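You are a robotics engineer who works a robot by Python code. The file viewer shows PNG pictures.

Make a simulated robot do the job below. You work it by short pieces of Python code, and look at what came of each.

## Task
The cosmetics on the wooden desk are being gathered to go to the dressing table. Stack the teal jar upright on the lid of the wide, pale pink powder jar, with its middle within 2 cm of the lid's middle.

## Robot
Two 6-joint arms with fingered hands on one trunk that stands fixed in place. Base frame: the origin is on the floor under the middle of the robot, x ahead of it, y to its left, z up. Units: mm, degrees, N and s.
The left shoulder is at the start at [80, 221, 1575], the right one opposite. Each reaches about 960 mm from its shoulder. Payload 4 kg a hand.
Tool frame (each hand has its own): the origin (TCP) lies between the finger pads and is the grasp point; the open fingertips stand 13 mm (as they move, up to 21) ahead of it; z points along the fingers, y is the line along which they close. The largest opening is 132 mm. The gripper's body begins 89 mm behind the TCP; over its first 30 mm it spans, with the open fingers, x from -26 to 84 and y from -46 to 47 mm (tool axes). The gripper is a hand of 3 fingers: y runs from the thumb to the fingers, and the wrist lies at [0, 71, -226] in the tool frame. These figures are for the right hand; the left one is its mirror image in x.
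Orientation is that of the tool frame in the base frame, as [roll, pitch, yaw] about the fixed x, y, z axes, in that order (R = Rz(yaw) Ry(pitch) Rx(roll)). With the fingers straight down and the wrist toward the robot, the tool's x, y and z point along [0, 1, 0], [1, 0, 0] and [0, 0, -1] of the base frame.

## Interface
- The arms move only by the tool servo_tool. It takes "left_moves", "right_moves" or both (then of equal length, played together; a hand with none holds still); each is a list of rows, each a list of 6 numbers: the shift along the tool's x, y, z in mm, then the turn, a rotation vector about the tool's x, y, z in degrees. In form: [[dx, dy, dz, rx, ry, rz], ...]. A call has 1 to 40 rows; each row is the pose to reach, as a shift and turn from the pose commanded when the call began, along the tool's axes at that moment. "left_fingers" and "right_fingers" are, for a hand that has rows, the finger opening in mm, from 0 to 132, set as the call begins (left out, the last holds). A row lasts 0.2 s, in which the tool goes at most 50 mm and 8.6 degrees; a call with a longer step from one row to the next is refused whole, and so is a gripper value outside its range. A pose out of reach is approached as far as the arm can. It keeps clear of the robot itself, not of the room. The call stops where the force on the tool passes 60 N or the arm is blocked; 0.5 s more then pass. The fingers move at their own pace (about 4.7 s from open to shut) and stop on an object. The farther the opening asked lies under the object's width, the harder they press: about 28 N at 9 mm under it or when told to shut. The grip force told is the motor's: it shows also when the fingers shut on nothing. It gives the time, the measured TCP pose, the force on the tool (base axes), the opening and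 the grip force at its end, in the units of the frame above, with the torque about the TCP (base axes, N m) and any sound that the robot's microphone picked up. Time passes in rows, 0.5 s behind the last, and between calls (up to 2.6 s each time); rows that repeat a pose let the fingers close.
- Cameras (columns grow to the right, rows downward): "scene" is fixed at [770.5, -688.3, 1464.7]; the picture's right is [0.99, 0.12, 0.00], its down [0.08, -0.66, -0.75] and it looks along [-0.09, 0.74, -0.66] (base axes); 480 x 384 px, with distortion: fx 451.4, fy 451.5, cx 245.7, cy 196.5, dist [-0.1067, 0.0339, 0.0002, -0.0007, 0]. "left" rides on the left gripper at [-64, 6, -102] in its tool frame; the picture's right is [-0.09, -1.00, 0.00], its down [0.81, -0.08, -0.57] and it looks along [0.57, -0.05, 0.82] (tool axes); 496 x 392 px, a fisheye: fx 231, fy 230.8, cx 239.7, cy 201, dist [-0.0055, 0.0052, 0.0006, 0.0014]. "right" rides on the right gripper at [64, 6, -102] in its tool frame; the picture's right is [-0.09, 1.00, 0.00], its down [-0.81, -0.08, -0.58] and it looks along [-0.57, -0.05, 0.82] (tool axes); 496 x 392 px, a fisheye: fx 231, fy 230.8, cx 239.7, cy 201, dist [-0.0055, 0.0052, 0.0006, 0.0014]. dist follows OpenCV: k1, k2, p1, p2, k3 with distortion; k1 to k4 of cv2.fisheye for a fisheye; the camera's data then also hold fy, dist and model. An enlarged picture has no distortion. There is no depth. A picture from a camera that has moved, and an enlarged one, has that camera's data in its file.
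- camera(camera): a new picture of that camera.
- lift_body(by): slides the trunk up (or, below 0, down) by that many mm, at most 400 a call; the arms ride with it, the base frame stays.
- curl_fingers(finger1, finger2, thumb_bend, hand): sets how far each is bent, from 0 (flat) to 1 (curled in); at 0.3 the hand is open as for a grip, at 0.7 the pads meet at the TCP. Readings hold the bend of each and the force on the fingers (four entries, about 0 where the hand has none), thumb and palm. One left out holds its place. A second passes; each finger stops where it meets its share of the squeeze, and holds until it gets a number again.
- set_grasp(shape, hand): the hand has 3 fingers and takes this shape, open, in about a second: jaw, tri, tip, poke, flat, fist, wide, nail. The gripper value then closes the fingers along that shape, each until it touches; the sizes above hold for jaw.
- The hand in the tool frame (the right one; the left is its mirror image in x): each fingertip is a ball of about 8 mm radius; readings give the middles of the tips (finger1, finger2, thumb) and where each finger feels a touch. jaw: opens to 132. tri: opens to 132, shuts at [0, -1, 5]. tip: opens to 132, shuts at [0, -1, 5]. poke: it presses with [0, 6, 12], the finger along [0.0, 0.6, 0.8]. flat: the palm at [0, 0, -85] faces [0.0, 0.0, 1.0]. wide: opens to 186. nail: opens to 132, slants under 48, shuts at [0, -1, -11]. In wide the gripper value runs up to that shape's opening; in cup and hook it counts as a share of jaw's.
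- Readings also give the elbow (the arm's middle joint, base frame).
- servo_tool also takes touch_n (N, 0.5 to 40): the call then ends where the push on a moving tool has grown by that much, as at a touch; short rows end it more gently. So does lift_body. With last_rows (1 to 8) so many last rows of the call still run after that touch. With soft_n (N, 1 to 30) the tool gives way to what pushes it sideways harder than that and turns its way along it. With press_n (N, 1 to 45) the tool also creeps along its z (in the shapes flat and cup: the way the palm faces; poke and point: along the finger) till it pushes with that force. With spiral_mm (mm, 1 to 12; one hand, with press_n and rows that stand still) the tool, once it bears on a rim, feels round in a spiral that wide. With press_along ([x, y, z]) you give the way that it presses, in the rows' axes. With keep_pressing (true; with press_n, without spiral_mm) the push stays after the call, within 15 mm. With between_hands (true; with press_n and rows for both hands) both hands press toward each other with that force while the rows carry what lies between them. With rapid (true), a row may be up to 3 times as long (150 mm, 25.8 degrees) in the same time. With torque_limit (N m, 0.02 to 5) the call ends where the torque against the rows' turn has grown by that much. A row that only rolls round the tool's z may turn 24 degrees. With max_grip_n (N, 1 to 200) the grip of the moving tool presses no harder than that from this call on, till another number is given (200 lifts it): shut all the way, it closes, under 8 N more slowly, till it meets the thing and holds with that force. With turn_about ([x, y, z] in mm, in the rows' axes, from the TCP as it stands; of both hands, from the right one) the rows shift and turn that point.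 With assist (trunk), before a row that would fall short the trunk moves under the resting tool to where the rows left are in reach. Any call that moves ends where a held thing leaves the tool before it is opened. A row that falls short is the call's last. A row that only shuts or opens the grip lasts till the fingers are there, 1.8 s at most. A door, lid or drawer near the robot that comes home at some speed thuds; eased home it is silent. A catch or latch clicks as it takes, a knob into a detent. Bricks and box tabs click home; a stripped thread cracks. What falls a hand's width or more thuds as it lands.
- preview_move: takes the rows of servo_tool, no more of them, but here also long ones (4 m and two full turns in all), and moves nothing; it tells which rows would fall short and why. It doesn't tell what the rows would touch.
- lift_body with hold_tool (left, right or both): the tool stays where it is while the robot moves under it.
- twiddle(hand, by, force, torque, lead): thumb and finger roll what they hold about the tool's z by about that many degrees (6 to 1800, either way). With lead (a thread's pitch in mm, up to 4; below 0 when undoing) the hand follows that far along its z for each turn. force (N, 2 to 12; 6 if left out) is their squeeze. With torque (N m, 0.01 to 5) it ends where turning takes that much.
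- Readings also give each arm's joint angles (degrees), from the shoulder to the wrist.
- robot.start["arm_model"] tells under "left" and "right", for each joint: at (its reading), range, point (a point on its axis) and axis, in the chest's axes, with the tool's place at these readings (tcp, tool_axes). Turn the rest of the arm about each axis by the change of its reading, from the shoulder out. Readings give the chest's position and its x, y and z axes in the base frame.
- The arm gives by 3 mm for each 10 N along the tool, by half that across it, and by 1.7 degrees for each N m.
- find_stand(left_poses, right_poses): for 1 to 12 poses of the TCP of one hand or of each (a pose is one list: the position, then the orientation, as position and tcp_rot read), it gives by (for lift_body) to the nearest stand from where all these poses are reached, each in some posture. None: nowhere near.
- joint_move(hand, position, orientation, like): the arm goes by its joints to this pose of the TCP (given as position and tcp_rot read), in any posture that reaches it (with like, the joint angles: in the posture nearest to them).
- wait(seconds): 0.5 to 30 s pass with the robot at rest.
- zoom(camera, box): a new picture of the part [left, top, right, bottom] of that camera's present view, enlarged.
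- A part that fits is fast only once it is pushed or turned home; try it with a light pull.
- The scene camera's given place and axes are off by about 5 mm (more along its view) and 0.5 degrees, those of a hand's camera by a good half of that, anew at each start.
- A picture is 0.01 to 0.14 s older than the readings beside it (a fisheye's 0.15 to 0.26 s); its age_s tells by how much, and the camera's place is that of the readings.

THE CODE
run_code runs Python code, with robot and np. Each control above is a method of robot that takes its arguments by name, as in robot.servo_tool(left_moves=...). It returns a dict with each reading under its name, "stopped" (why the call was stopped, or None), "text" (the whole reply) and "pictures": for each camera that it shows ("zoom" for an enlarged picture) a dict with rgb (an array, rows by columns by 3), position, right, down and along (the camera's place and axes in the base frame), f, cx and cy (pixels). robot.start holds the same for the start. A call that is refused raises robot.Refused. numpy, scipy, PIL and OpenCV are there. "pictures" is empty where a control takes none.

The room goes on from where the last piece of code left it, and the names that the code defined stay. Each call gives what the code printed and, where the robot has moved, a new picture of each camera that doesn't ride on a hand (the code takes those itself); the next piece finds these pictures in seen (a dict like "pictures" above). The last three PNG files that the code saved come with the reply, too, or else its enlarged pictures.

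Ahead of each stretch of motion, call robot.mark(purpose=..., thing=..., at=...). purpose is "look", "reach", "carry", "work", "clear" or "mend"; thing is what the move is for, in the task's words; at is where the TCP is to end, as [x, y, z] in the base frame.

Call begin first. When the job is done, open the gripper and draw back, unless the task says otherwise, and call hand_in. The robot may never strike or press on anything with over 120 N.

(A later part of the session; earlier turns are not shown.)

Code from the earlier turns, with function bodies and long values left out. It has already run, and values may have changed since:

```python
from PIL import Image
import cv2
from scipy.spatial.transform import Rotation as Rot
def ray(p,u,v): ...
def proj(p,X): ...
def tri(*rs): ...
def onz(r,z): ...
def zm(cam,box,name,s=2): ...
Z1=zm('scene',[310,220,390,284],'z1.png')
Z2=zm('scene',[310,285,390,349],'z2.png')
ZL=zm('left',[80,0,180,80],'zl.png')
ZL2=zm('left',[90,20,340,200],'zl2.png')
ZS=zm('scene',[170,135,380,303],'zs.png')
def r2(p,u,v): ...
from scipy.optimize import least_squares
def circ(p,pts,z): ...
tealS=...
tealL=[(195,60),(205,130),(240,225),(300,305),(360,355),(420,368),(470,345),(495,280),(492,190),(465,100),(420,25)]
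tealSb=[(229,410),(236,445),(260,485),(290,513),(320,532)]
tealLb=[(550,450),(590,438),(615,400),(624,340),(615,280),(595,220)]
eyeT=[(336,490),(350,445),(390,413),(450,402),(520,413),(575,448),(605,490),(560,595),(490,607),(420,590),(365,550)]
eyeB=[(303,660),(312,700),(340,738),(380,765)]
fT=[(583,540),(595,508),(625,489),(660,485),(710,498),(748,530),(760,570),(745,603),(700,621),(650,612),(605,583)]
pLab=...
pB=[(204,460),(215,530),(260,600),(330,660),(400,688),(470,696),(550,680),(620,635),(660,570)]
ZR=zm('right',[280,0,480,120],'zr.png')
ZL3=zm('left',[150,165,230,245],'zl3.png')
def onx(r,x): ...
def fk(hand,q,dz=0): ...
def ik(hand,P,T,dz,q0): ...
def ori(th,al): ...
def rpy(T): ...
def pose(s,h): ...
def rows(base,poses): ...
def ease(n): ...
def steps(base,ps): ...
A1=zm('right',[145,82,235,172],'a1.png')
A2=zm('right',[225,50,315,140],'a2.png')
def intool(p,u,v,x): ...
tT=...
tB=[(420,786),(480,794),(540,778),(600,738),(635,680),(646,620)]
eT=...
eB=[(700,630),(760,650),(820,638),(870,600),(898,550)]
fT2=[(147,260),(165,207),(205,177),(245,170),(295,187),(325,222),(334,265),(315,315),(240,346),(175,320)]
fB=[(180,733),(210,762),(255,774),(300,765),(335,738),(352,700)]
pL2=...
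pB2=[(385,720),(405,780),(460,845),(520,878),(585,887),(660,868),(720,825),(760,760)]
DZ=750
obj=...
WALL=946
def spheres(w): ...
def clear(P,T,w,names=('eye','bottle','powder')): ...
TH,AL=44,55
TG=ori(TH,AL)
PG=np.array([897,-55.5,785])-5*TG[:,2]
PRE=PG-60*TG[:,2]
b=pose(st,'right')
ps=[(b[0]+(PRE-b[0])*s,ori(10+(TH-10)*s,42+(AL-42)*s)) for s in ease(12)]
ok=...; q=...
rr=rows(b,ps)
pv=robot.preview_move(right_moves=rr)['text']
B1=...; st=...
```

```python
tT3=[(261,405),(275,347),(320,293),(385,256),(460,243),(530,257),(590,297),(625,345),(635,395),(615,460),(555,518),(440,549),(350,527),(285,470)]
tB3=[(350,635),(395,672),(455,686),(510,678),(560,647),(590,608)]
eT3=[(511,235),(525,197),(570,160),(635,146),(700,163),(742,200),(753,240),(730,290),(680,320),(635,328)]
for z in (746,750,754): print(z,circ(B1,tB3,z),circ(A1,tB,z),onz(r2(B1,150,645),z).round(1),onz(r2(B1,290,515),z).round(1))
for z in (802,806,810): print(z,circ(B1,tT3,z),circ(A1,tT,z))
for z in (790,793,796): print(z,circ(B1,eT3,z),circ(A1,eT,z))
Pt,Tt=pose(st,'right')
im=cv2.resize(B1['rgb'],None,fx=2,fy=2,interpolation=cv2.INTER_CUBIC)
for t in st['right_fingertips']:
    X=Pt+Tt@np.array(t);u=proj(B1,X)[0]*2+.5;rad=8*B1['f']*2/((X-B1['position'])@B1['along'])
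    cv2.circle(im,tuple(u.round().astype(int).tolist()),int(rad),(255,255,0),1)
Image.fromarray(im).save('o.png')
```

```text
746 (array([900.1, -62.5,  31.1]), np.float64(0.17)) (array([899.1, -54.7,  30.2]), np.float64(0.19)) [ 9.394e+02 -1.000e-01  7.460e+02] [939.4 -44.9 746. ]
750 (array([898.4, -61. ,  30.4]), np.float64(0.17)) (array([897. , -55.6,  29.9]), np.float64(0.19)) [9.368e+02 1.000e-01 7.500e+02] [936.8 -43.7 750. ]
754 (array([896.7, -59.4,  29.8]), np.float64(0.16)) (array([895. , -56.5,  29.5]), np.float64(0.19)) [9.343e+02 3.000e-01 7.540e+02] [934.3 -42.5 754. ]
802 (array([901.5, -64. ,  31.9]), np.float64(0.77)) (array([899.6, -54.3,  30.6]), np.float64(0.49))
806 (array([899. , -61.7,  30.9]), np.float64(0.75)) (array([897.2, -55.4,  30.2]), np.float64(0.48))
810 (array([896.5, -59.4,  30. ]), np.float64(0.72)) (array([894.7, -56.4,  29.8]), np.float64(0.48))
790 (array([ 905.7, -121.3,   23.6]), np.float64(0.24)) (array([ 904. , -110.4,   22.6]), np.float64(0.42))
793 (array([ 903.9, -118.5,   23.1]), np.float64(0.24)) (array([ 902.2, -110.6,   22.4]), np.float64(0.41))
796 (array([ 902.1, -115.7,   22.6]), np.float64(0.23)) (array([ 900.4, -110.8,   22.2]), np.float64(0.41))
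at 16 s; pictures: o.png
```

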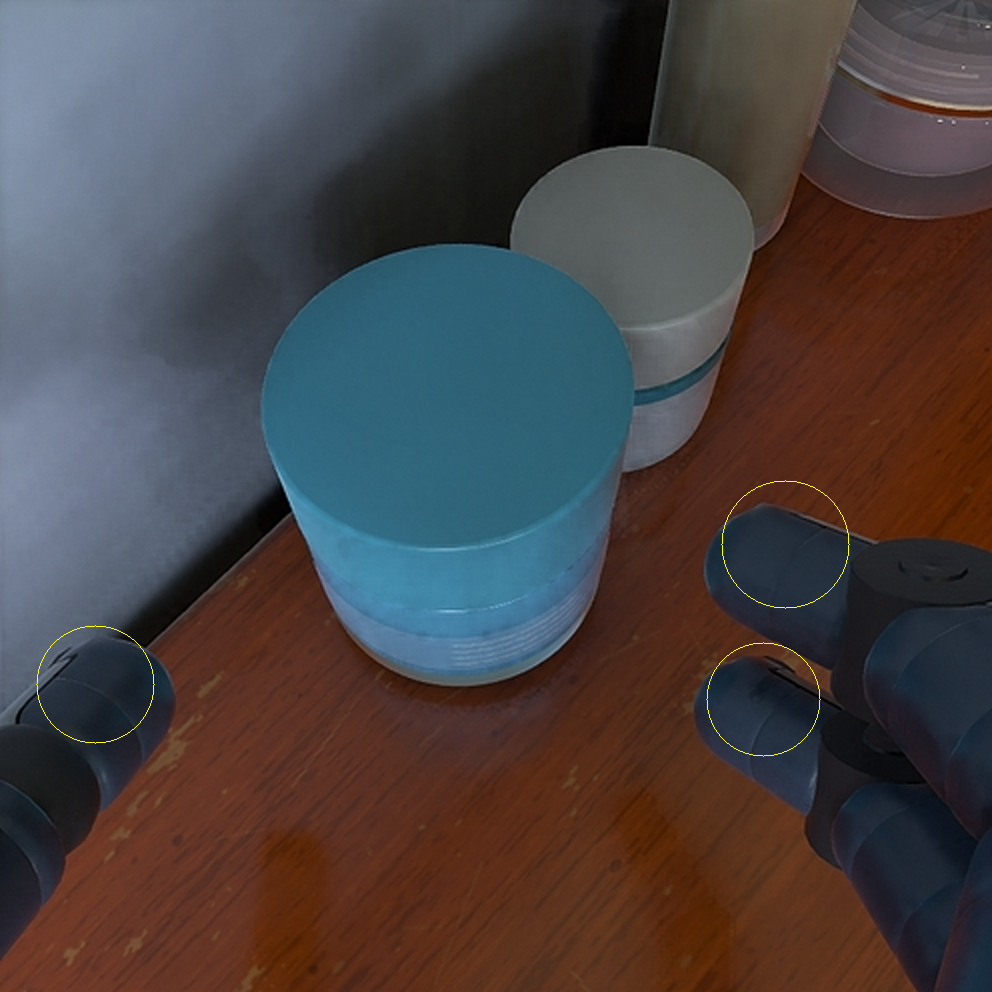

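```python
def adj(p,d):
    q=dict(p);M=np.stack([p['right'],p['down'],p['along']],1)
    q['position']=np.array(p['position'])+M@d[:3]
    M=M@Rot.from_rotvec(np.radians(d[3:6])).as_matrix()
    q['right'],q['down'],q['along']=M.T;return q
pB3=[(803,175),(840,200),(885,215),(935,219),(985,212)]
# object: cx,cy,r_top,r_base,h
O0={'teal':[897,-56,30,30,56],'eye':[902,-110,22.3,22.6,43],'pow':[897,-229,31.3,36,44],'bot':[917,-172,13,18,108]}
obs=[('s',Z1,'teal',1,tealS),('s',Z1,'teal',0,tealSb),('l',ZL,'teal',1,tealL),('l',ZL,'teal',0,tealLb),('s',Z1,'eye',1,eyeT),('s',Z1,'eye',0,eyeB),('s',Z1,'bot',1,fT),('s',Z2,'pow',1,pLab),('s',Z2,'pow',0,pB),
('a',A1,'teal',1,tT),('a',A1,'teal',0,tB),('a',A1,'eye',1,eT),('a',A1,'eye',0,eB),('a',A2,'bot',1,fT2),('a',A2,'bot',0,fB),('a',A2,'pow',1,pL2),('a',A2,'pow',0,pB2),
('b',B1,'teal',1,tT3),('b',B1,'teal',0,tB3),('b',B1,'eye',1,eT3),('b',B1,'pow',0,pB3),
('r',ZR,'pow',0,[(715,390),(725,428),(760,441),(730,320),(775,240),(840,160)])]
marks=[[('s',ZS,a),('l',ZL2,b)] for a,b in [((354,212),(621,651)),((298,288),(667,546)),((574,364),(421,434)),((403,404),(570,366))]]
marks+=[[('s',ZS,(682,381)),('l',ZL2,(320,404))],[('l',ZL,(533,652)),('a',A1,(68,655)),('b',B1,(168,755))],[('l',ZL,(501,574)),('a',A1,(148,604)),('b',B1,(209,686))],[('s',ZS,(334,712)),('r',ZR,(309,55))]]
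names=list(O0)
def unpack(x):
    return x[0],x[1:21].reshape(4,5),x[21:39].reshape(3,6),x[39:57].reshape(3,6)
def res(x):
    dz,O,Cc,J=unpack(x);D={'s':Cc[0],'l':Cc[1],'a':Cc[2]+J[0],'b':Cc[2]+J[1],'r':Cc[2]+J[2]};r=[]
    for c,p,n,top,pts in obs:
        o=O[names.index(n)];q=adj(p,D[c]);z=dz+(o[4] if top else 0)
        r+=[(np.linalg.norm(onz(r2(q,*u),z)[:2]-o[:2])-(o[2] if top else o[3]))/.6 for u in pts]
    for m in marks:
        X=np.array([onz(r2(adj(p,D[c]),*u),dz)[:2] for c,p,u in m]);r+=list(((X-X.mean(0))/.8).ravel())
    r+=list(Cc[0]/[4,4,7,.4,.4,.4])+list((Cc[1:]/[2.5,2.5,4,.25,.25,.25]).ravel())+list((J/[.6,.6,.6,.1,.1,.1]).ravel())
    return np.array(r)
s=least_squares(res,np.r_[752,np.array(list(O0.values())).ravel(),np.zeros(36)])
dzf,Of,Cf,Jf=unpack(s.x);sd=np.sqrt(np.diag(np.linalg.inv(s.jac.T@s.jac)))
np.set_printoptions(suppress=True)
print(dzf,sd[:6].round(1),'\n',Of.round(1),'\n',Cf.round(2),'\n',Jf.round(2),np.sqrt((s.fun**2).mean()))
q=adj(B1,Cf[2]+Jf[1]);print('edge',onz(r2(q,290,515),dzf))
print('wall',onz(r2(adj(ZL3,Cf[1]),467,178),0),onz(r2(adj(ZL3,Cf[1]),415,261),80),[onz(r2(adj(ZR,Cf[2]),*u),80).round(1) for u in [(161,665),(117,990)]])
im=cv2.resize(B1['rgb'],None,fx=2,fy=2,interpolation=cv2.INTER_CUBIC)
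for t in st['right_fingertips']:
    X=Pt+Tt@np.array(t);v=X-q['position'];v/=np.linalg.norm(v);e1=np.cross(v,[0,0,1]);e1/=np.linalg.norm(e1);e2=np.cross(v,e1)
    u=proj(q,[X+8*(np.cos(a)*e1+np.sin(a)*e2) for a in np.linspace(0,6.28,40)])*2+.5
    cv2.polylines(im,[u.round().astype(np.int32)],True,(255,255,0),1)
Image.fromarray(im).save('o.png')
```

```text
759.7574960569573 [2.2 1.1 1.2 0.1 0.2 0.5] 
 [[ 893.9  -58.9   29.4   28.8   55.9]
 [ 898.2 -112.7   21.8   22.    43.9]
 [ 893.2 -227.9   30.6   35.    44.7]
 [ 914.2 -172.6   12.7   17.9  105.3]] 
 [[-3.85  1.31 -4.2   0.23 -0.05  0.13]
 [-0.   -0.83 -0.63  0.12  0.18 -0.18]
 [ 1.   -1.29 -2.59 -0.02 -0.02  0.13]] 
 [[-0.03 -0.27  0.26 -0.01 -0.03  0.04]
 [ 0.01  0.2  -0.5   0.03  0.06 -0.02]
 [ 0.07 -0.01  0.18 -0.02 -0.03  0.01]] 0.5369648746095992
edge [931.60486709 -42.82384761 759.75749606]
wall [932.12981341 737.88057078   0.        ] [941.86396483 739.43564524  80.        ] [array([ 948.9, -277.1,   80. ]), array([ 958. , -800.5,   80. ])]
at 16 s; pictures: o.png
```

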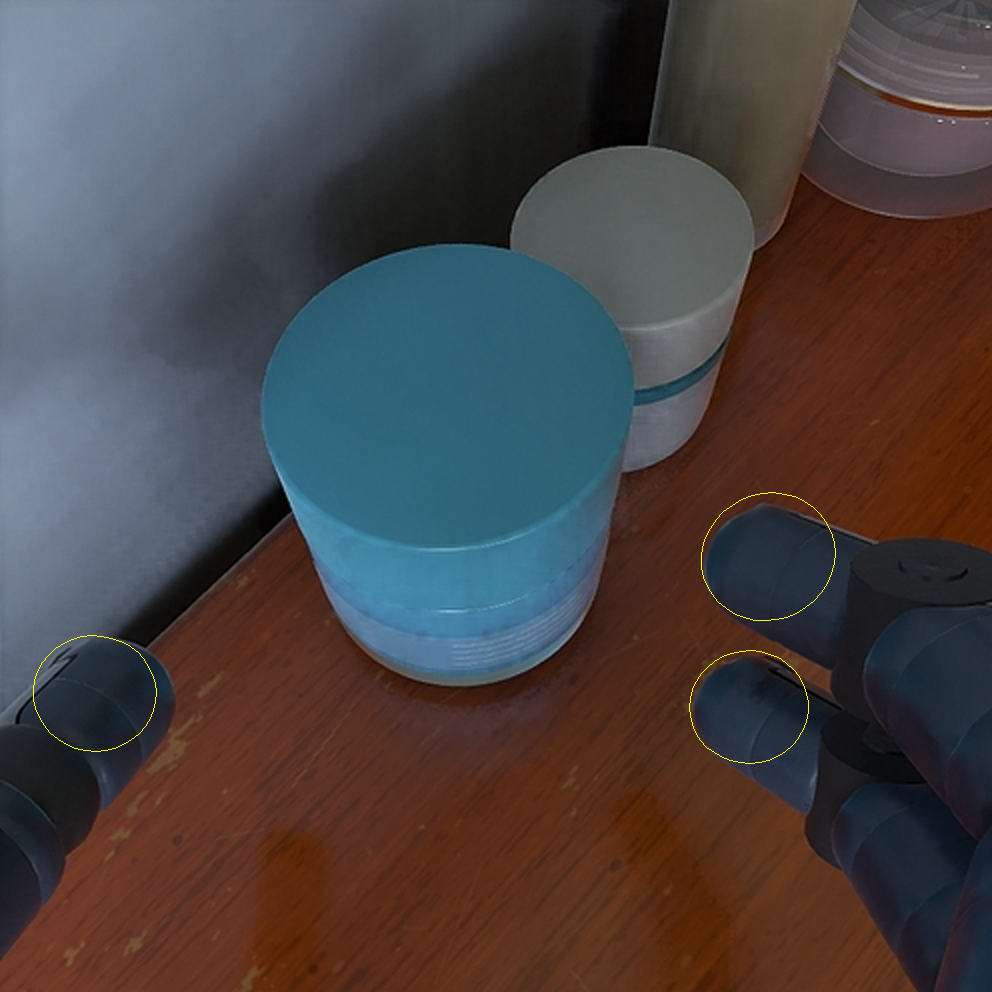

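```python
DZ=760;WALL=942
obj={'eye':[(898.8,-112,22,760,804)],'bottle':[(914.5,-172,18,760,830),(914.5,-172,13,830,866)],'powder':[(893.5,-227.3,35.5,760,805)],'teal':[(894.5,-58.2,29.4,760,816)]}
PG=np.array([894.5,-58.2,793])-5*TG[:,2]
b=pose(st,'right')
ps=[(b[0]+(PG-b[0])*s,TG) for s in np.array([.06,.15,.25,.35,.45,.55,.65,.75,.85,.94,1])]
for P,T in ps[::2]: print(clear(P,T,74,('eye','teal')))
robot.mark(purpose='reach',thing='teal jar',at=PG.round(1).tolist())
st=robot.servo_tool(right_moves=rows(b,ps),touch_n=5)
def show(s): print({k:v for k,v in s.items() if k.startswith('right') or k in('stopped','t') or 'sound' in k})
show(st)
C3=robot.camera(camera='right')['pictures']['right']
Image.fromarray(C3['rgb']).resize((992,784),Image.BICUBIC).save('r.png')
Z3=zm('scene',[295,205,395,285],'z3.png')
```

```text
{'wall': 38.3, 'desk': 39.8, 'eye': 54.2, 'teal': 21.3}
{'wall': 32.2, 'desk': 34.8, 'eye': 43.8, 'teal': 14.7}
{'wall': 25.8, 'desk': 29.6, 'eye': 33.0, 'teal': 9.6}
{'wall': 19.4, 'desk': 24.4, 'eye': 22.3, 'teal': 7.2}
{'wall': 13.0, 'desk': 19.1, 'eye': 12.0, 'teal': 6.9}
{'wall': 8.2, 'desk': 15.2, 'eye': 4.8, 'teal': 7.6}
{'stopped': None, 't': 20.0, 'right_position': [891.3, -57.5, 795.4], 'right_tcp_rot': [-179.5, -55.2, -44.2], 'right_ft_force': [0.5, 0.0, 0.8], 'right_ft_torque': [0.01, -0.03, 0.01], 'right_grip_width': 74.1, 'right_grip_force': 0.0, 'right_shape': 'jaw', 'right_bend': [0.48, 0.48, 0.48], 'right_finger forces': [0.0, 0.0, 0.0, 0.0, 0.1, 0.0], 'right_fingertips': [[11.4, 44.9, 5.0], [-11.9, 44.9, 5.3], [-0.1, -45.8, 4.2]], 'right_joint angles': [-21.1, 54.1, 0.0, 47.5, -26.7, -41.6, 143.4], 'right_elbow': [381.5, -103.0, 895.9], "right joints allow a turn about the tool's z of": [10.0, -50.0]}
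at 20 s; pictures: scene, r.png, z3.png
```

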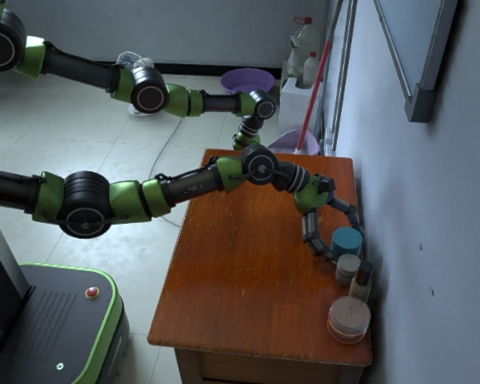

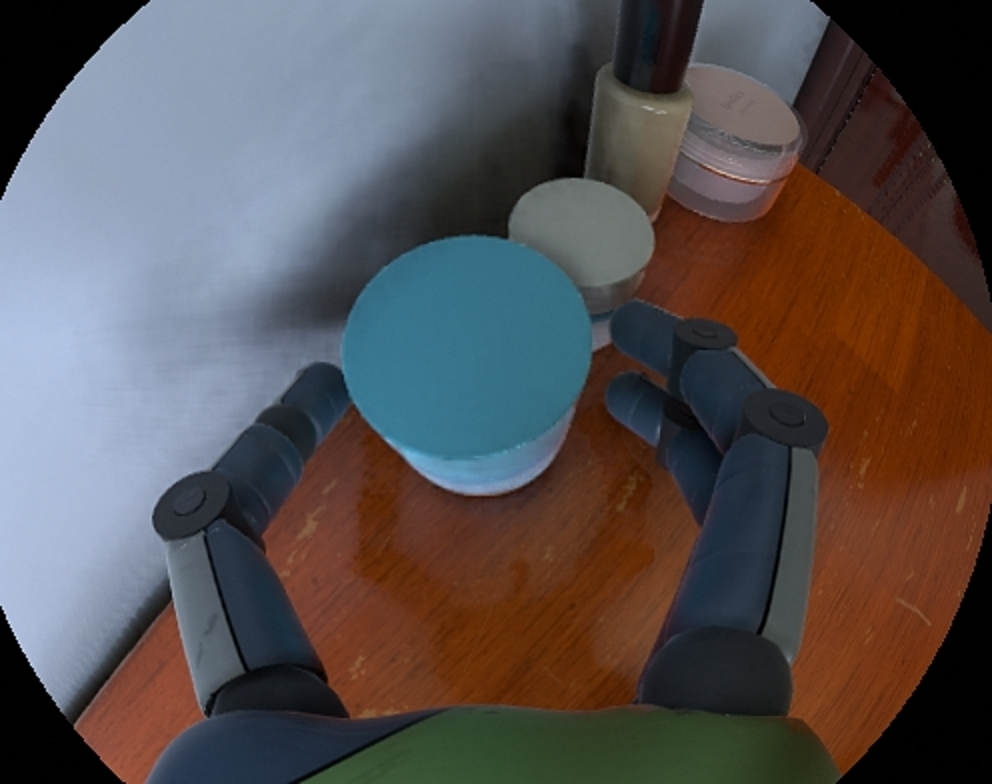

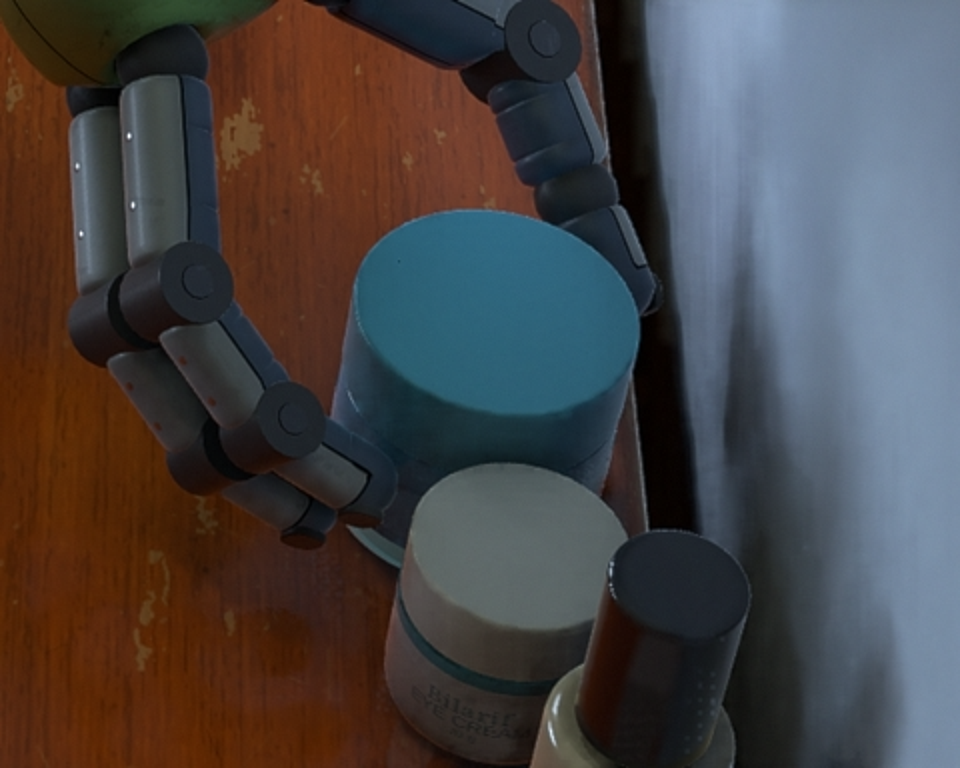

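```python
b=pose(st,'right')
camd=Cf[2].copy();camd[0]=0
tT4=[(342,345),(358,295),(405,253),(475,235),(540,253),(580,295),(592,345),(578,400),(535,442),(465,459),(395,443),(355,402)]
c,_=circ(adj(C3,camd),tT4,816);print(c,_)
loc=b[1].T@(np.array([c[0],c[1],793])-b[0]);print('jar in tool',loc)
dy=float(np.clip(loc[1]+.4,-2.5,2.5))
robot.mark(purpose='reach',thing='teal jar',at=(b[0]+dy*b[1][:,1]).round(1).tolist())
st=robot.servo_tool(right_moves=[[0,dy,0,0,0,0]]*5,right_fingers=45,max_grip_n=15)
show(st)
C4=robot.camera(camera='right')['pictures']['right']
Image.fromarray(C4['rgb']).resize((992,784),Image.BICUBIC).save('r.png')
Z3=zm('scene',[295,205,395,285],'z3.png')
B4=zm('right',[150,80,340,270],'b4.png')
```

```text
[894.5 -57.9  29.6] 0.51
jar in tool [-0.50232351 -1.91369978  3.49934626]
{'stopped': None, 't': 21.1, 'right_position': [891.8, -57.0, 795.3], 'right_tcp_rot': [-179.8, -55.2, -44.5], 'right_ft_force': [0.0, -0.1, 0.3], 'right_mean force': [0.29, -0.09, -0.09], 'right_ft_torque': [0.0, 0.0, -0.02], 'right_grip_width': 52.8, 'right_grip_force': 15.2, 'right_shape': 'jaw', 'right_bend': [0.54, 0.54, 0.54], 'right_finger forces': [6.9, 6.8, 0.1, 0.0, 13.5, 0.0], 'right_fingertips': [[11.9, 34.4, 5.1], [-12.5, 33.6, 5.1], [0.3, -33.9, 2.4]], 'right_touch': [[10.8, 28.8, 4.2], [-11.4, 28.9, 5.1], [0.6, -28.4, 2.9]], 'right_joint angles': [-21.2, 54.7, 0.0, 46.4, -27.6, -41.6, 144.5], 'right_elbow': [386.0, -103.6, 898.5], "right joints allow a turn about the tool's z of": [10.0, -50.0]}
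at 21 s; pictures: scene, r.png, z3.png, b4.png
```

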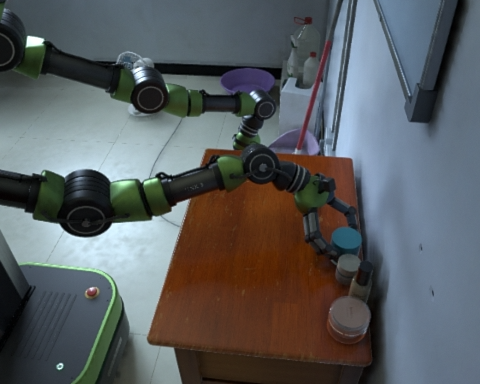

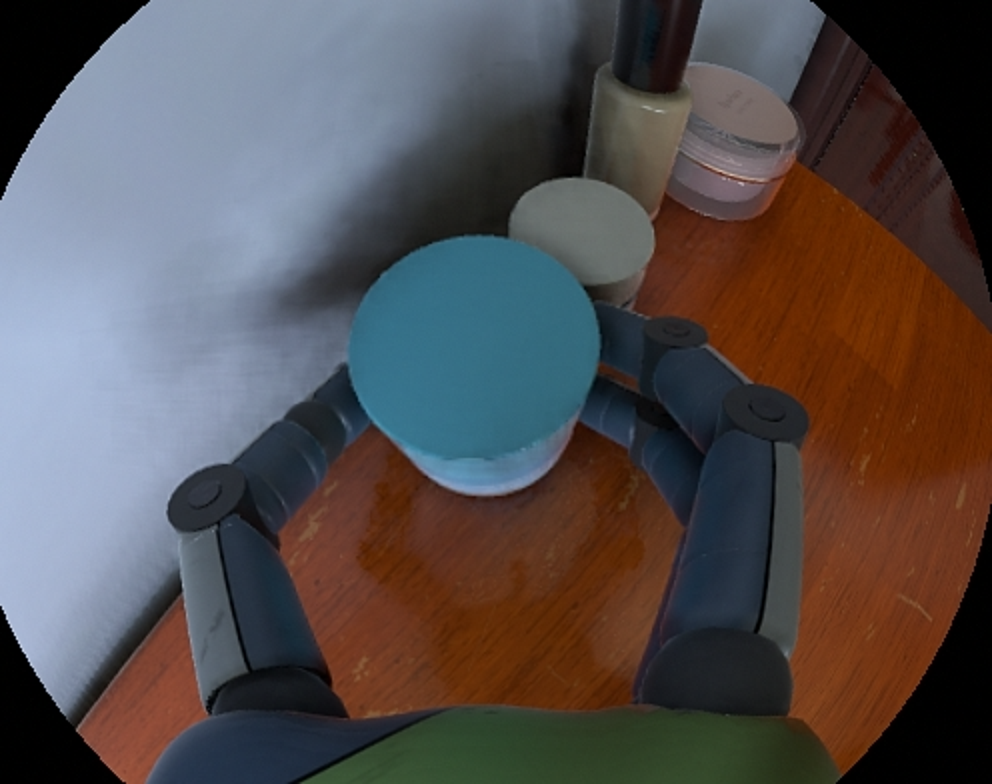

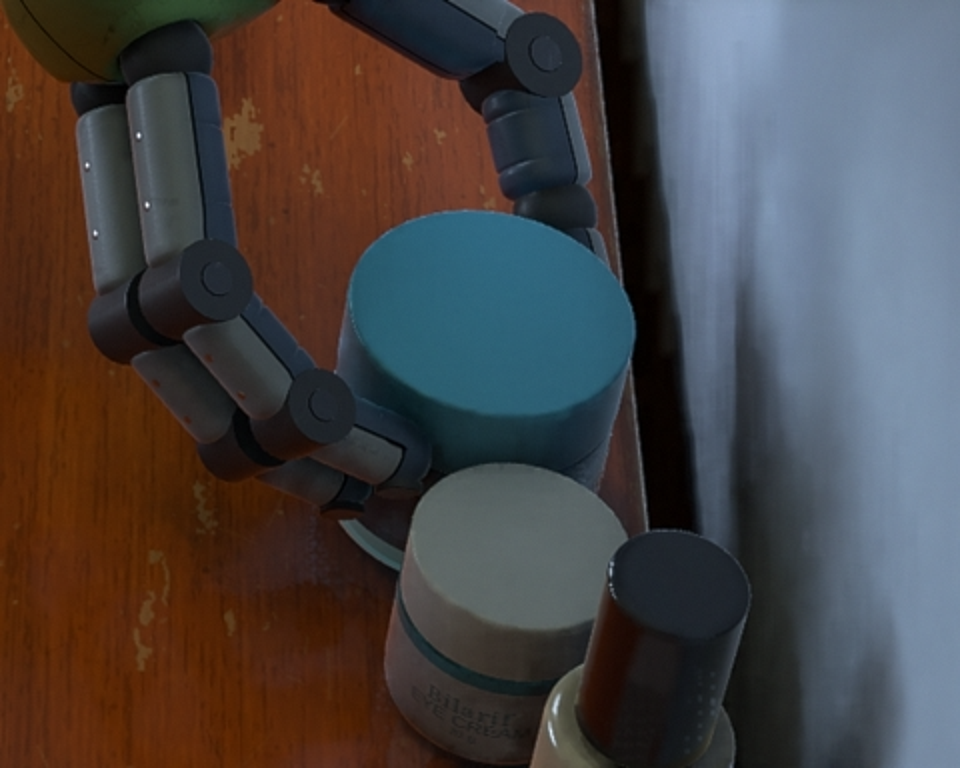

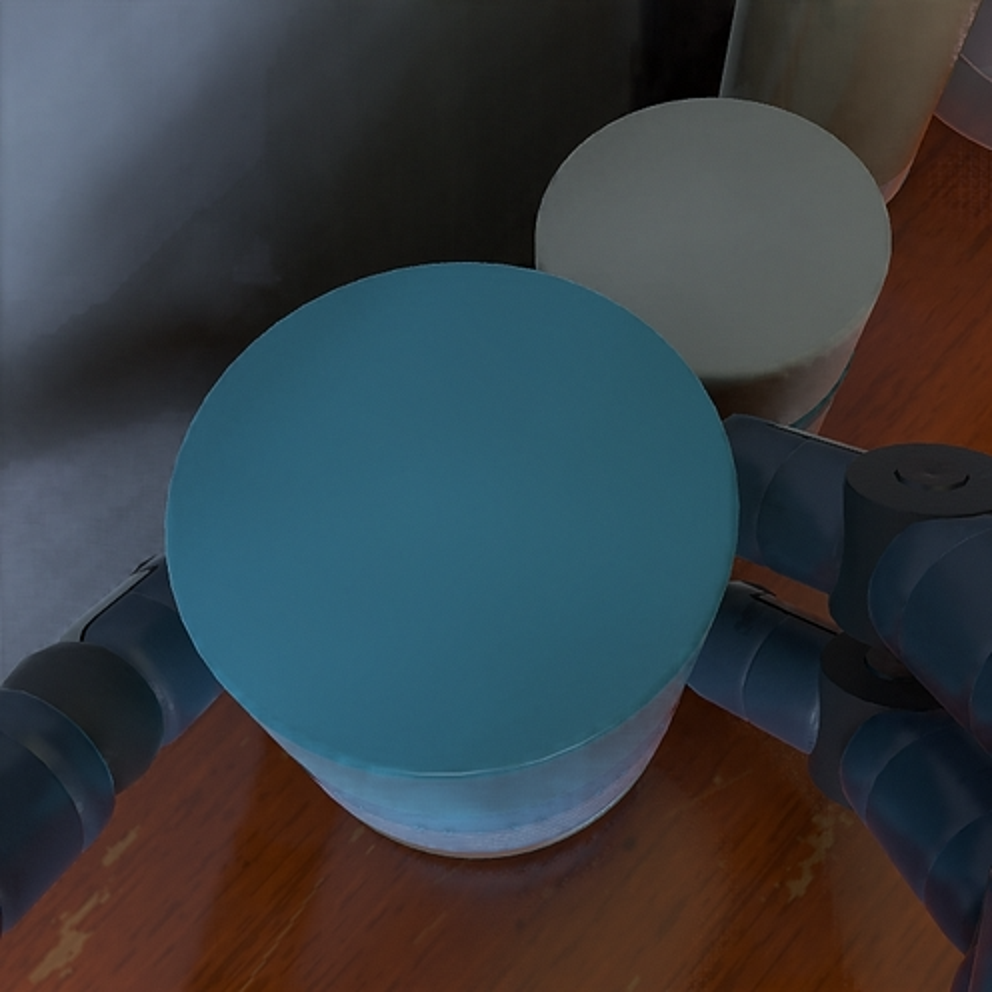

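```python
from scipy.interpolate import CubicSpline
b=pose(st,'right');bG=b
tT5=[(165,530),(188,425),(260,330),(360,277),(470,262),(580,288),(670,350),(725,435),(739,510),(715,620),(630,720),(450,773),(300,745),(200,650)]
c,_=circ(adj(B4,camd),tT5,816);print(c,_)
J0=np.array([c[0],c[1],793]);loc=b[1].T@(J0-b[0]);print(loc)
K=np.array([J0,[885,-54,816],[860,-74,848],[838,-138,862],[846,-202,862],[872,-226,858],[893.5,-228,852]])
u=np.r_[0,np.cumsum(np.linalg.norm(np.diff(K,axis=0),axis=1))];u/=u[-1]
sp=CubicSpline(u,K,bc_type='natural')
def jarclear(J):
    o={}
    for n in ('eye','bottle','powder'):
        o['j_'+n]=round(float(min(max(np.hypot(J[0]-cx,J[1]-cy)-R-29.5,J[2]-33-z1) for cx,cy,R,z0,z1 in obj[n])),1)
    return o
ps=[];q=st['right_joint angles'];ok=True
for s in ease(22):
    J=sp(s);w=np.clip((s-.08)/.8,0,1);w=w*w*(3-2*w)
    T=Rot.from_euler('z',64*w,degrees=True).as_matrix()@b[1];P=J-T@loc;ps.append((P,T))
    q,e=ik('right',P,T,-490,q);cl={**clear(P,T,56),**jarclear(J)};print(J.round(0),cl,q.round(0))
    ok&=min(cl.values())>(2 if s<.15 else 9)
rr=rows(b,ps);pv=robot.preview_move(right_moves=rr)['text'];print(pv,steps(b,ps),ok)
if ok and 'every row is in reach' in pv:
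    robot.mark(purpose='carry',thing='teal jar',at=ps[-1][0].round(1).tolist())
    st=robot.servo_tool(right_moves=rr);show(st);print(ps[-1][0])
    C5=robot.camera(camera='right')['pictures']['right']
    Image.fromarray(C5['rgb']).resize((992,784),Image.BICUBIC).save('r.png')
    Z5=zm('scene',[300,265,410,353],'z5.png')
    B5=zm('right',[150,80,340,270],'b5.png')
```

```text
[894.2 -59.   29.5] 0.52
[-0.11165823 -0.2421731   3.8702564 ]
[894. -59. 794.] {'wall': 14.5, 'desk': 15.8, 'eye': 3.1, 'bottle': 65.4, 'powder': 95.2, 'j_eye': 2.1, 'j_bottle': 67.8, 'j_powder': 103.7} [-21.  55.   0.  45. -28. -41. 145.]
[892. -57. 798.] {'wall': 15.8, 'desk': 19.5, 'eye': 5.2, 'bottle': 67.1, 'powder': 96.5, 'j_eye': 3.4, 'j_bottle': 69.2, 'j_powder': 104.9} [-21.  55.   0.  46. -28. -41. 144.]
[890. -56. 804.] {'wall': 18.0, 'desk': 25.5, 'eye': 10.2, 'bottle': 69.6, 'powder': 98.9, 'j_eye': 5.4, 'j_bottle': 71.3, 'j_powder': 106.6} [-21.  55.   0.  47. -27. -43. 144.]
[887. -54. 812.] {'wall': 21.4, 'desk': 33.6, 'eye': 17.8, 'bottle': 72.5, 'powder': 101.8, 'j_eye': 7.5, 'j_bottle': 73.5, 'j_powder': 108.2} [-22.  54.   0.  49. -27. -44. 143.]
[882. -55. 822.] {'wall': 26.8, 'desk': 43.3, 'eye': 27.3, 'bottle': 74.4, 'powder': 104.1, 'j_eye': 8.4, 'j_bottle': 74.4, 'j_powder': 108.1} [-22.  53.   0.  53. -25. -47. 141.]
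[874. -59. 832.] {'wall': 34.9, 'desk': 53.7, 'eye': 34.8, 'bottle': 74.8, 'powder': 104.1, 'j_eye': 7.1, 'j_bottle': 72.7, 'j_powder': 104.7} [-21.  51.   0.  59. -21. -49. 136.]
[866. -67. 842.] {'wall': 45.3, 'desk': 63.9, 'eye': 42.0, 'bottle': 74.0, 'powder': 101.6, 'j_eye': 5.3, 'j_bottle': 68.5, 'j_powder': 97.9} [-20.  48.   0.  67. -14. -52. 129.]
[857. -79. 851.] {'wall': 56.7, 'desk': 72.3, 'eye': 49.7, 'bottle': 71.0, 'powder': 96.6, 'j_eye': 13.8, 'j_bottle': 62.2, 'j_powder': 88.1} [-18.  45.   0.  75.  -6. -56. 120.]
[849. -93. 857.] {'wall': 67.8, 'desk': 78.1, 'eye': 56.4, 'bottle': 64.6, 'powder': 88.6, 'j_eye': 19.6, 'j_bottle': 54.5, 'j_powder': 75.9} [-14.  42.   0.  81.   5. -59. 110.]
[ 844. -111.  860.] {'wall': 78.2, 'desk': 81.5, 'eye': 56.8, 'bottle': 58.0, 'powder': 76.7, 'j_eye': 23.0, 'j_bottle': 46.4, 'j_powder': 62.0} [-10.  40.   0.  86.  17. -64.  99.]
[ 839. -129.  862.] {'wall': 87.5, 'desk': 83.1, 'eye': 58.1, 'bottle': 53.1, 'powder': 64.7, 'j_eye': 24.6, 'j_bottle': 39.0, 'j_powder': 47.0} [ -5.  39.   0.  88.  29. -69.  88.]
[ 837. -148.  862.] {'wall': 90.3, 'desk': 83.9, 'eye': 61.2, 'bottle': 51.2, 'powder': 54.3, 'j_eye': 25.4, 'j_bottle': 33.6, 'j_powder': 32.1} [ -1.  39.   0.  87.  40. -75.  79.]
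[ 837. -167.  863.] {'wall': 85.9, 'desk': 84.2, 'eye': 66.1, 'bottle': 52.3, 'powder': 46.9, 'j_eye': 31.7, 'j_bottle': 30.6, 'j_powder': 24.7} [  4.  41.   0.  84.  49. -80.  71.]
[ 839. -185.  863.] {'wall': 79.7, 'desk': 84.1, 'eye': 71.3, 'bottle': 55.2, 'powder': 42.2, 'j_eye': 42.4, 'j_bottle': 28.9, 'j_powder': 24.6} [  7.  43.   0.  80.  55. -85.  65.]
[ 845. -200.  862.] {'wall': 71.3, 'desk': 83.6, 'eye': 75.6, 'bottle': 58.0, 'powder': 39.6, 'j_eye': 51.7, 'j_bottle': 27.5, 'j_powder': 24.1} [ 10.  46.   0.  74.  59. -89.  59.]
[ 854. -213.  861.] {'wall': 61.2, 'desk': 82.7, 'eye': 78.3, 'bottle': 50.8, 'powder': 37.9, 'j_eye': 59.0, 'j_bottle': 25.8, 'j_powder': 23.2} [ 11.  49.   0.  69.  61. -90.  55.]
[ 864. -222.  860.] {'wall': 50.8, 'desk': 81.2, 'eye': 78.7, 'bottle': 42.9, 'powder': 36.3, 'j_eye': 63.8, 'j_bottle': 23.7, 'j_powder': 21.7} [ 12.  51.   0.  64.  61. -90.  52.]
[ 873. -226.  858.] {'wall': 41.0, 'desk': 79.2, 'eye': 77.0, 'bottle': 35.0, 'powder': 34.2, 'j_eye': 65.7, 'j_bottle': 20.7, 'j_powder': 19.7} [ 12.  53.   0.  60.  61. -89.  50.]
[ 882. -228.  855.] {'wall': 32.5, 'desk': 76.9, 'eye': 74.2, 'bottle': 27.9, 'powder': 32.0, 'j_eye': 65.6, 'j_bottle': 17.2, 'j_powder': 17.4} [ 12.  55.   0.  56.  61. -88.  48.]
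[ 888. -228.  854.] {'wall': 26.1, 'desk': 75.1, 'eye': 71.8, 'bottle': 22.4, 'powder': 30.1, 'j_eye': 65.0, 'j_bottle': 14.4, 'j_powder': 15.6} [ 12.  56.   0.  53.  61. -87.  47.]
[ 892. -228.  852.] {'wall': 22.2, 'desk': 73.9, 'eye': 70.3, 'bottle': 19.0, 'powder': 29.0, 'j_eye': 64.7, 'j_bottle': 12.8, 'j_powder': 14.4} [ 12.  57.   0.  51.  62. -87.  46.]
[ 894. -228.  852.] {'wall': 20.9, 'desk': 73.5, 'eye': 69.8, 'bottle': 17.9, 'powder': 28.6, 'j_eye': 64.6, 'j_bottle': 12.3, 'j_powder': 14.0} [ 12.  57.   0.  51.  62. -87.  46.]
every row is in reach
right fingertips at the last pose, as now bent (base frame): [[913.0, -256.0, 862.0], [900.0, -261.0, 842.0], [882.0, -195.0, 854.0]] (np.float64(19.794081151091344), np.float64(8.50341951217605)) False
at 21 s; pictures: scene
```

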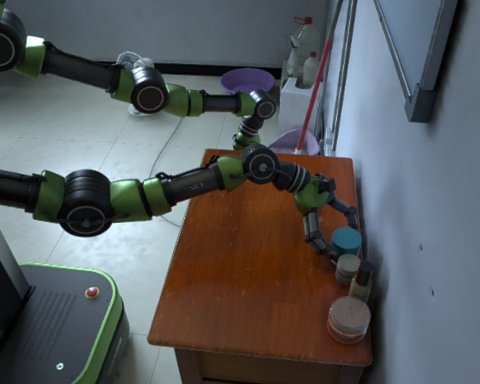

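```python
K=np.array([J0,[883,-51,816],[857,-64,850],[838,-138,863],[846,-202,862],[872,-226,858],[893.5,-228,852]])
u=np.r_[0,np.cumsum(np.linalg.norm(np.diff(K,axis=0),axis=1))];u/=u[-1]
sp=CubicSpline(u,K,bc_type='natural')
ps=[];ok=True;mins=[]
for s in ease(24):
    J=sp(s);w=np.clip((s-.08)/.8,0,1);w=w*w*(3-2*w)
    T=Rot.from_euler('z',64*w,degrees=True).as_matrix()@b[1];P=J-T@loc;ps.append((P,T))
    cl={**clear(P,T,56),**jarclear(J)};mins.append(min(cl.values()))
    ok&=min(cl.values())>(2 if s<.15 else 9)
rr=rows(b,ps);pv=robot.preview_move(right_moves=rr)['text'];print(mins,pv,steps(b,ps),ok)
if ok and 'every row is in reach' in pv:
    robot.mark(purpose='carry',thing='teal jar',at=ps[-1][0].round(1).tolist())
    st=robot.servo_tool(right_moves=rr);show(st);print(ps[-1][0])
    C5=robot.camera(camera='right')['pictures']['right']
    Image.fromarray(C5['rgb']).resize((992,784),Image.BICUBIC).save('r.png')
    Z5=zm('scene',[300,265,410,353],'z5.png')
    B5=zm('right',[150,80,340,270],'b5.png')
```

```text
[2.2, 3.7, 6.0, 9.0, 11.8, 13.5, 13.8, 12.6, 18.6, 23.3, 25.6, 26.1, 26.0, 24.9, 24.7, 24.4, 23.7, 22.7, 21.1, 19.0, 16.5, 14.1, 12.7, 12.3] every row is in reach
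right fingertips at the last pose, as now bent (base frame): [[913.0, -256.0, 862.0], [900.0, -261.0, 842.0], [882.0, -195.0, 854.0]] (np.float64(19.603906061679172), np.float64(7.806388365272895)) True
{'stopped': None, 't': 26.2, 'right_position': [890.4, -229.3, 853.4], 'right_tcp_rot': [-179.3, -54.9, 19.1], 'right_ft_force': [0.4, 0.1, -1.1], 'right_ft_torque': [-0.01, 0.02, 0.02], 'right_grip_width': 52.4, 'right_grip_force': 15.0, 'right_shape': 'jaw', 'right_bend': [0.54, 0.54, 0.54], 'right_finger forces': [7.1, 7.0, 0.1, 0.0, 14.3, 0.0], 'right_fingertips': [[11.9, 34.4, 5.1], [-12.5, 33.6, 5.1], [0.3, -33.9, 2.4]], 'right_touch': [[11.7, 29.4, 5.8], [-10.8, 28.8, 5.4], [0.0, -27.9, 3.1]], 'right_joint angles': [11.9, 56.9, 0.0, 52.1, 61.6, -87.4, 46.9], 'right_elbow': [407.4, -291.3, 912.3], "right joints allow a turn about the tool's z of": [110.0, -240.0]}
[ 890.65032116 -229.28036342  854.3       ]
at 26 s; pictures: scene, r.png, z5.png, b5.png
```

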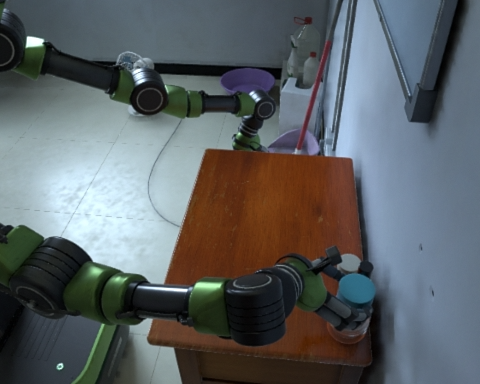

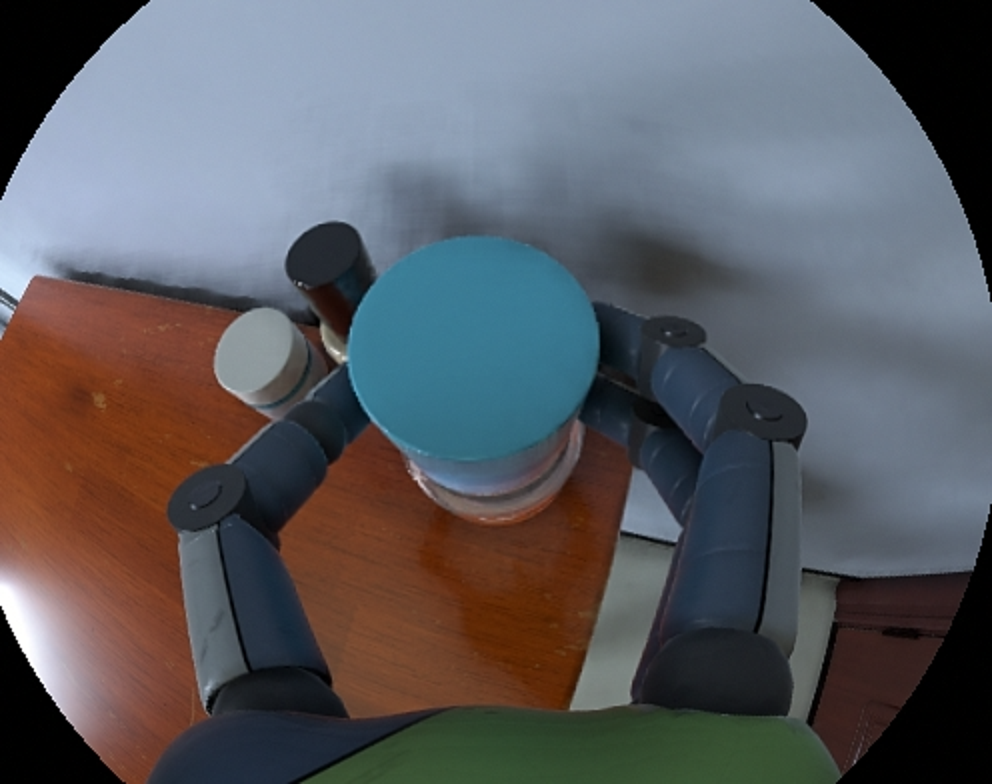

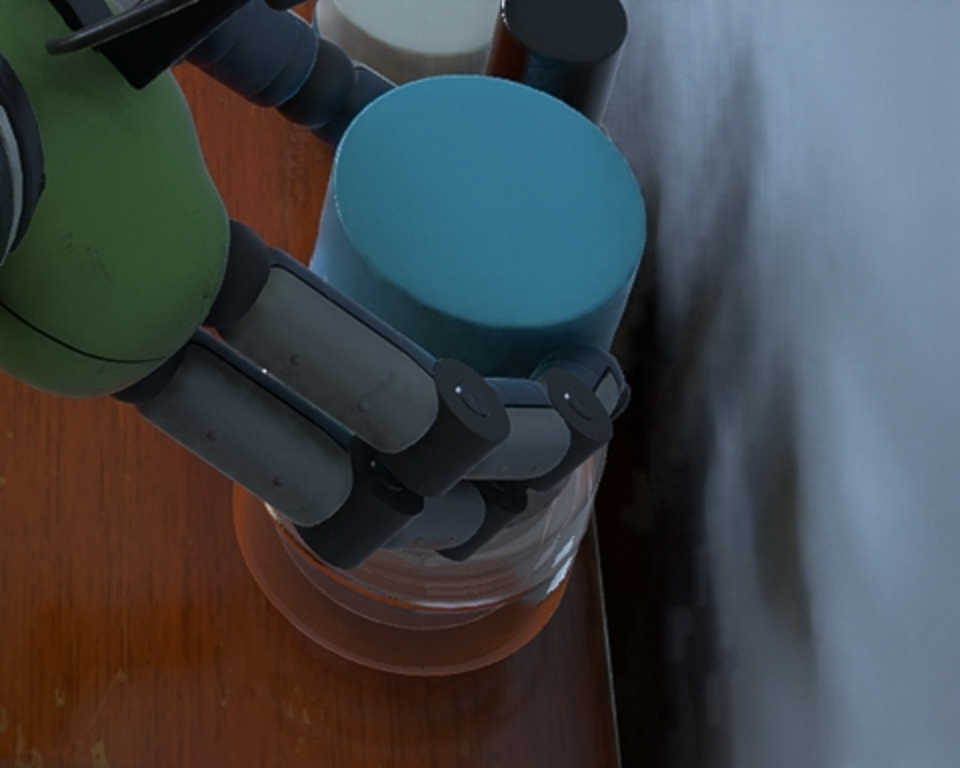

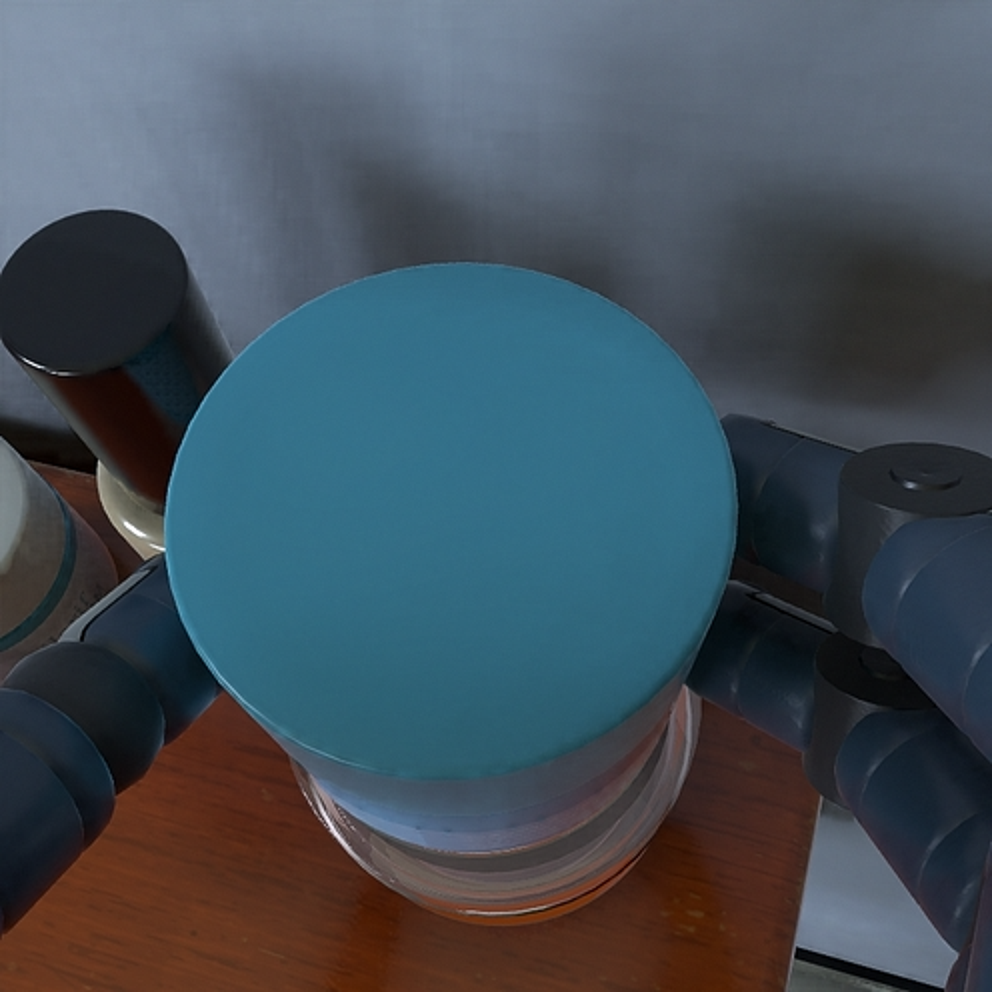

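```python
b=pose(st,'right');J=b[0]+b[1]@loc;print('jar',J)
cS,_=circ(adj(Z5,Cf[0]),[(335,180),(352,125),(400,87),(470,74),(540,90),(600,130),(638,185),(646,225),(625,285),(570,321),(510,328),(440,312),(375,268)],J[2]+23);print('scene teal',cS,_)
cP,_=circ(adj(Z5,Cf[0]),[(233,510),(245,565),(290,625),(360,665),(430,675),(500,660),(550,620)],760);print('scene powder',cP,_)
cH,_=circ(adj(B5,camd),[(0,300),(15,255),(60,220),(110,209),(160,225),(187,270),(170,325),(120,365),(60,376),(15,355)],865);print('bottle by hand cam',cH,_)
print('powder by hand cam',circ(adj(B5,camd),[(415,908),(455,922),(500,927),(550,920),(595,900)],760))
if np.linalg.norm(cS[:2]-cP[:2])<6:
    dxy=np.r_[np.clip(cP[:2]-(cS[:2]+J[:2])/2,-3,3),0]
    zs=[3,6,8.5,10.5,12,13,14,15,16,17,18,19,20]
    ps=[(b[0]+dxy*min(1,z/8)+[0,0,-z],b[1]) for z in zs]
    robot.mark(purpose='carry',thing='teal jar',at=(b[0]+dxy+[0,0,-13.5]).round(1).tolist())
    st=robot.servo_tool(right_moves=rows(b,ps),touch_n=2.0);show(st)
    Z6=zm('scene',[300,265,410,353],'z5.png')
    B6=zm('right',[150,100,340,290],'b5.png')
```

```text
jar [ 893.23424322 -228.01225519  851.08509641]
scene teal [ 893.7 -228.2   29.7] 0.47
scene powder [ 893.1 -227.8   35.3] 0.34
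bottle by hand cam [ 915.4 -171.8   12.5] 0.61
powder by hand cam (array([ 897.6, -224.3,   38.5]), np.float64(0.05))
{'stopped': "stopped in row 9 (right hand): the force on the tool changed by as much as was asked; the commanded pose now lies on the row's line, as far along as the tool got", 't': 28.4, 'right_position': [890.3, -227.8, 841.9], 'right_tcp_rot': [-179.7, -54.9, 19.4], 'right_ft_force': [-0.3, 0.1, 0.6], 'right_ft_torque': [-0.04, -0.05, 0.03], 'right_grip_width': 52.4, 'right_grip_force': 14.9, 'right_shape': 'jaw', 'right_bend': [0.54, 0.54, 0.54], 'right_finger forces': [7.1, 7.3, 0.0, 0.0, 14.1, 0.0], 'right_fingertips': [[11.9, 34.4, 5.1], [-12.5, 33.6, 5.1], [0.3, -33.9, 2.4]], 'right_touch': [[11.1, 29.0, 4.8], [-11.2, 28.8, 4.9], [-0.5, -28.0, 3.2]], 'right_joint angles': [11.8, 56.2, 0.0, 51.3, 61.5, -86.6, 45.6], 'right_elbow': [407.8, -288.0, 908.2], "right joints allow a turn about the tool's z of": [100.0, -240.0]}
at 28 s; pictures: scene, z5.png, b5.png
```

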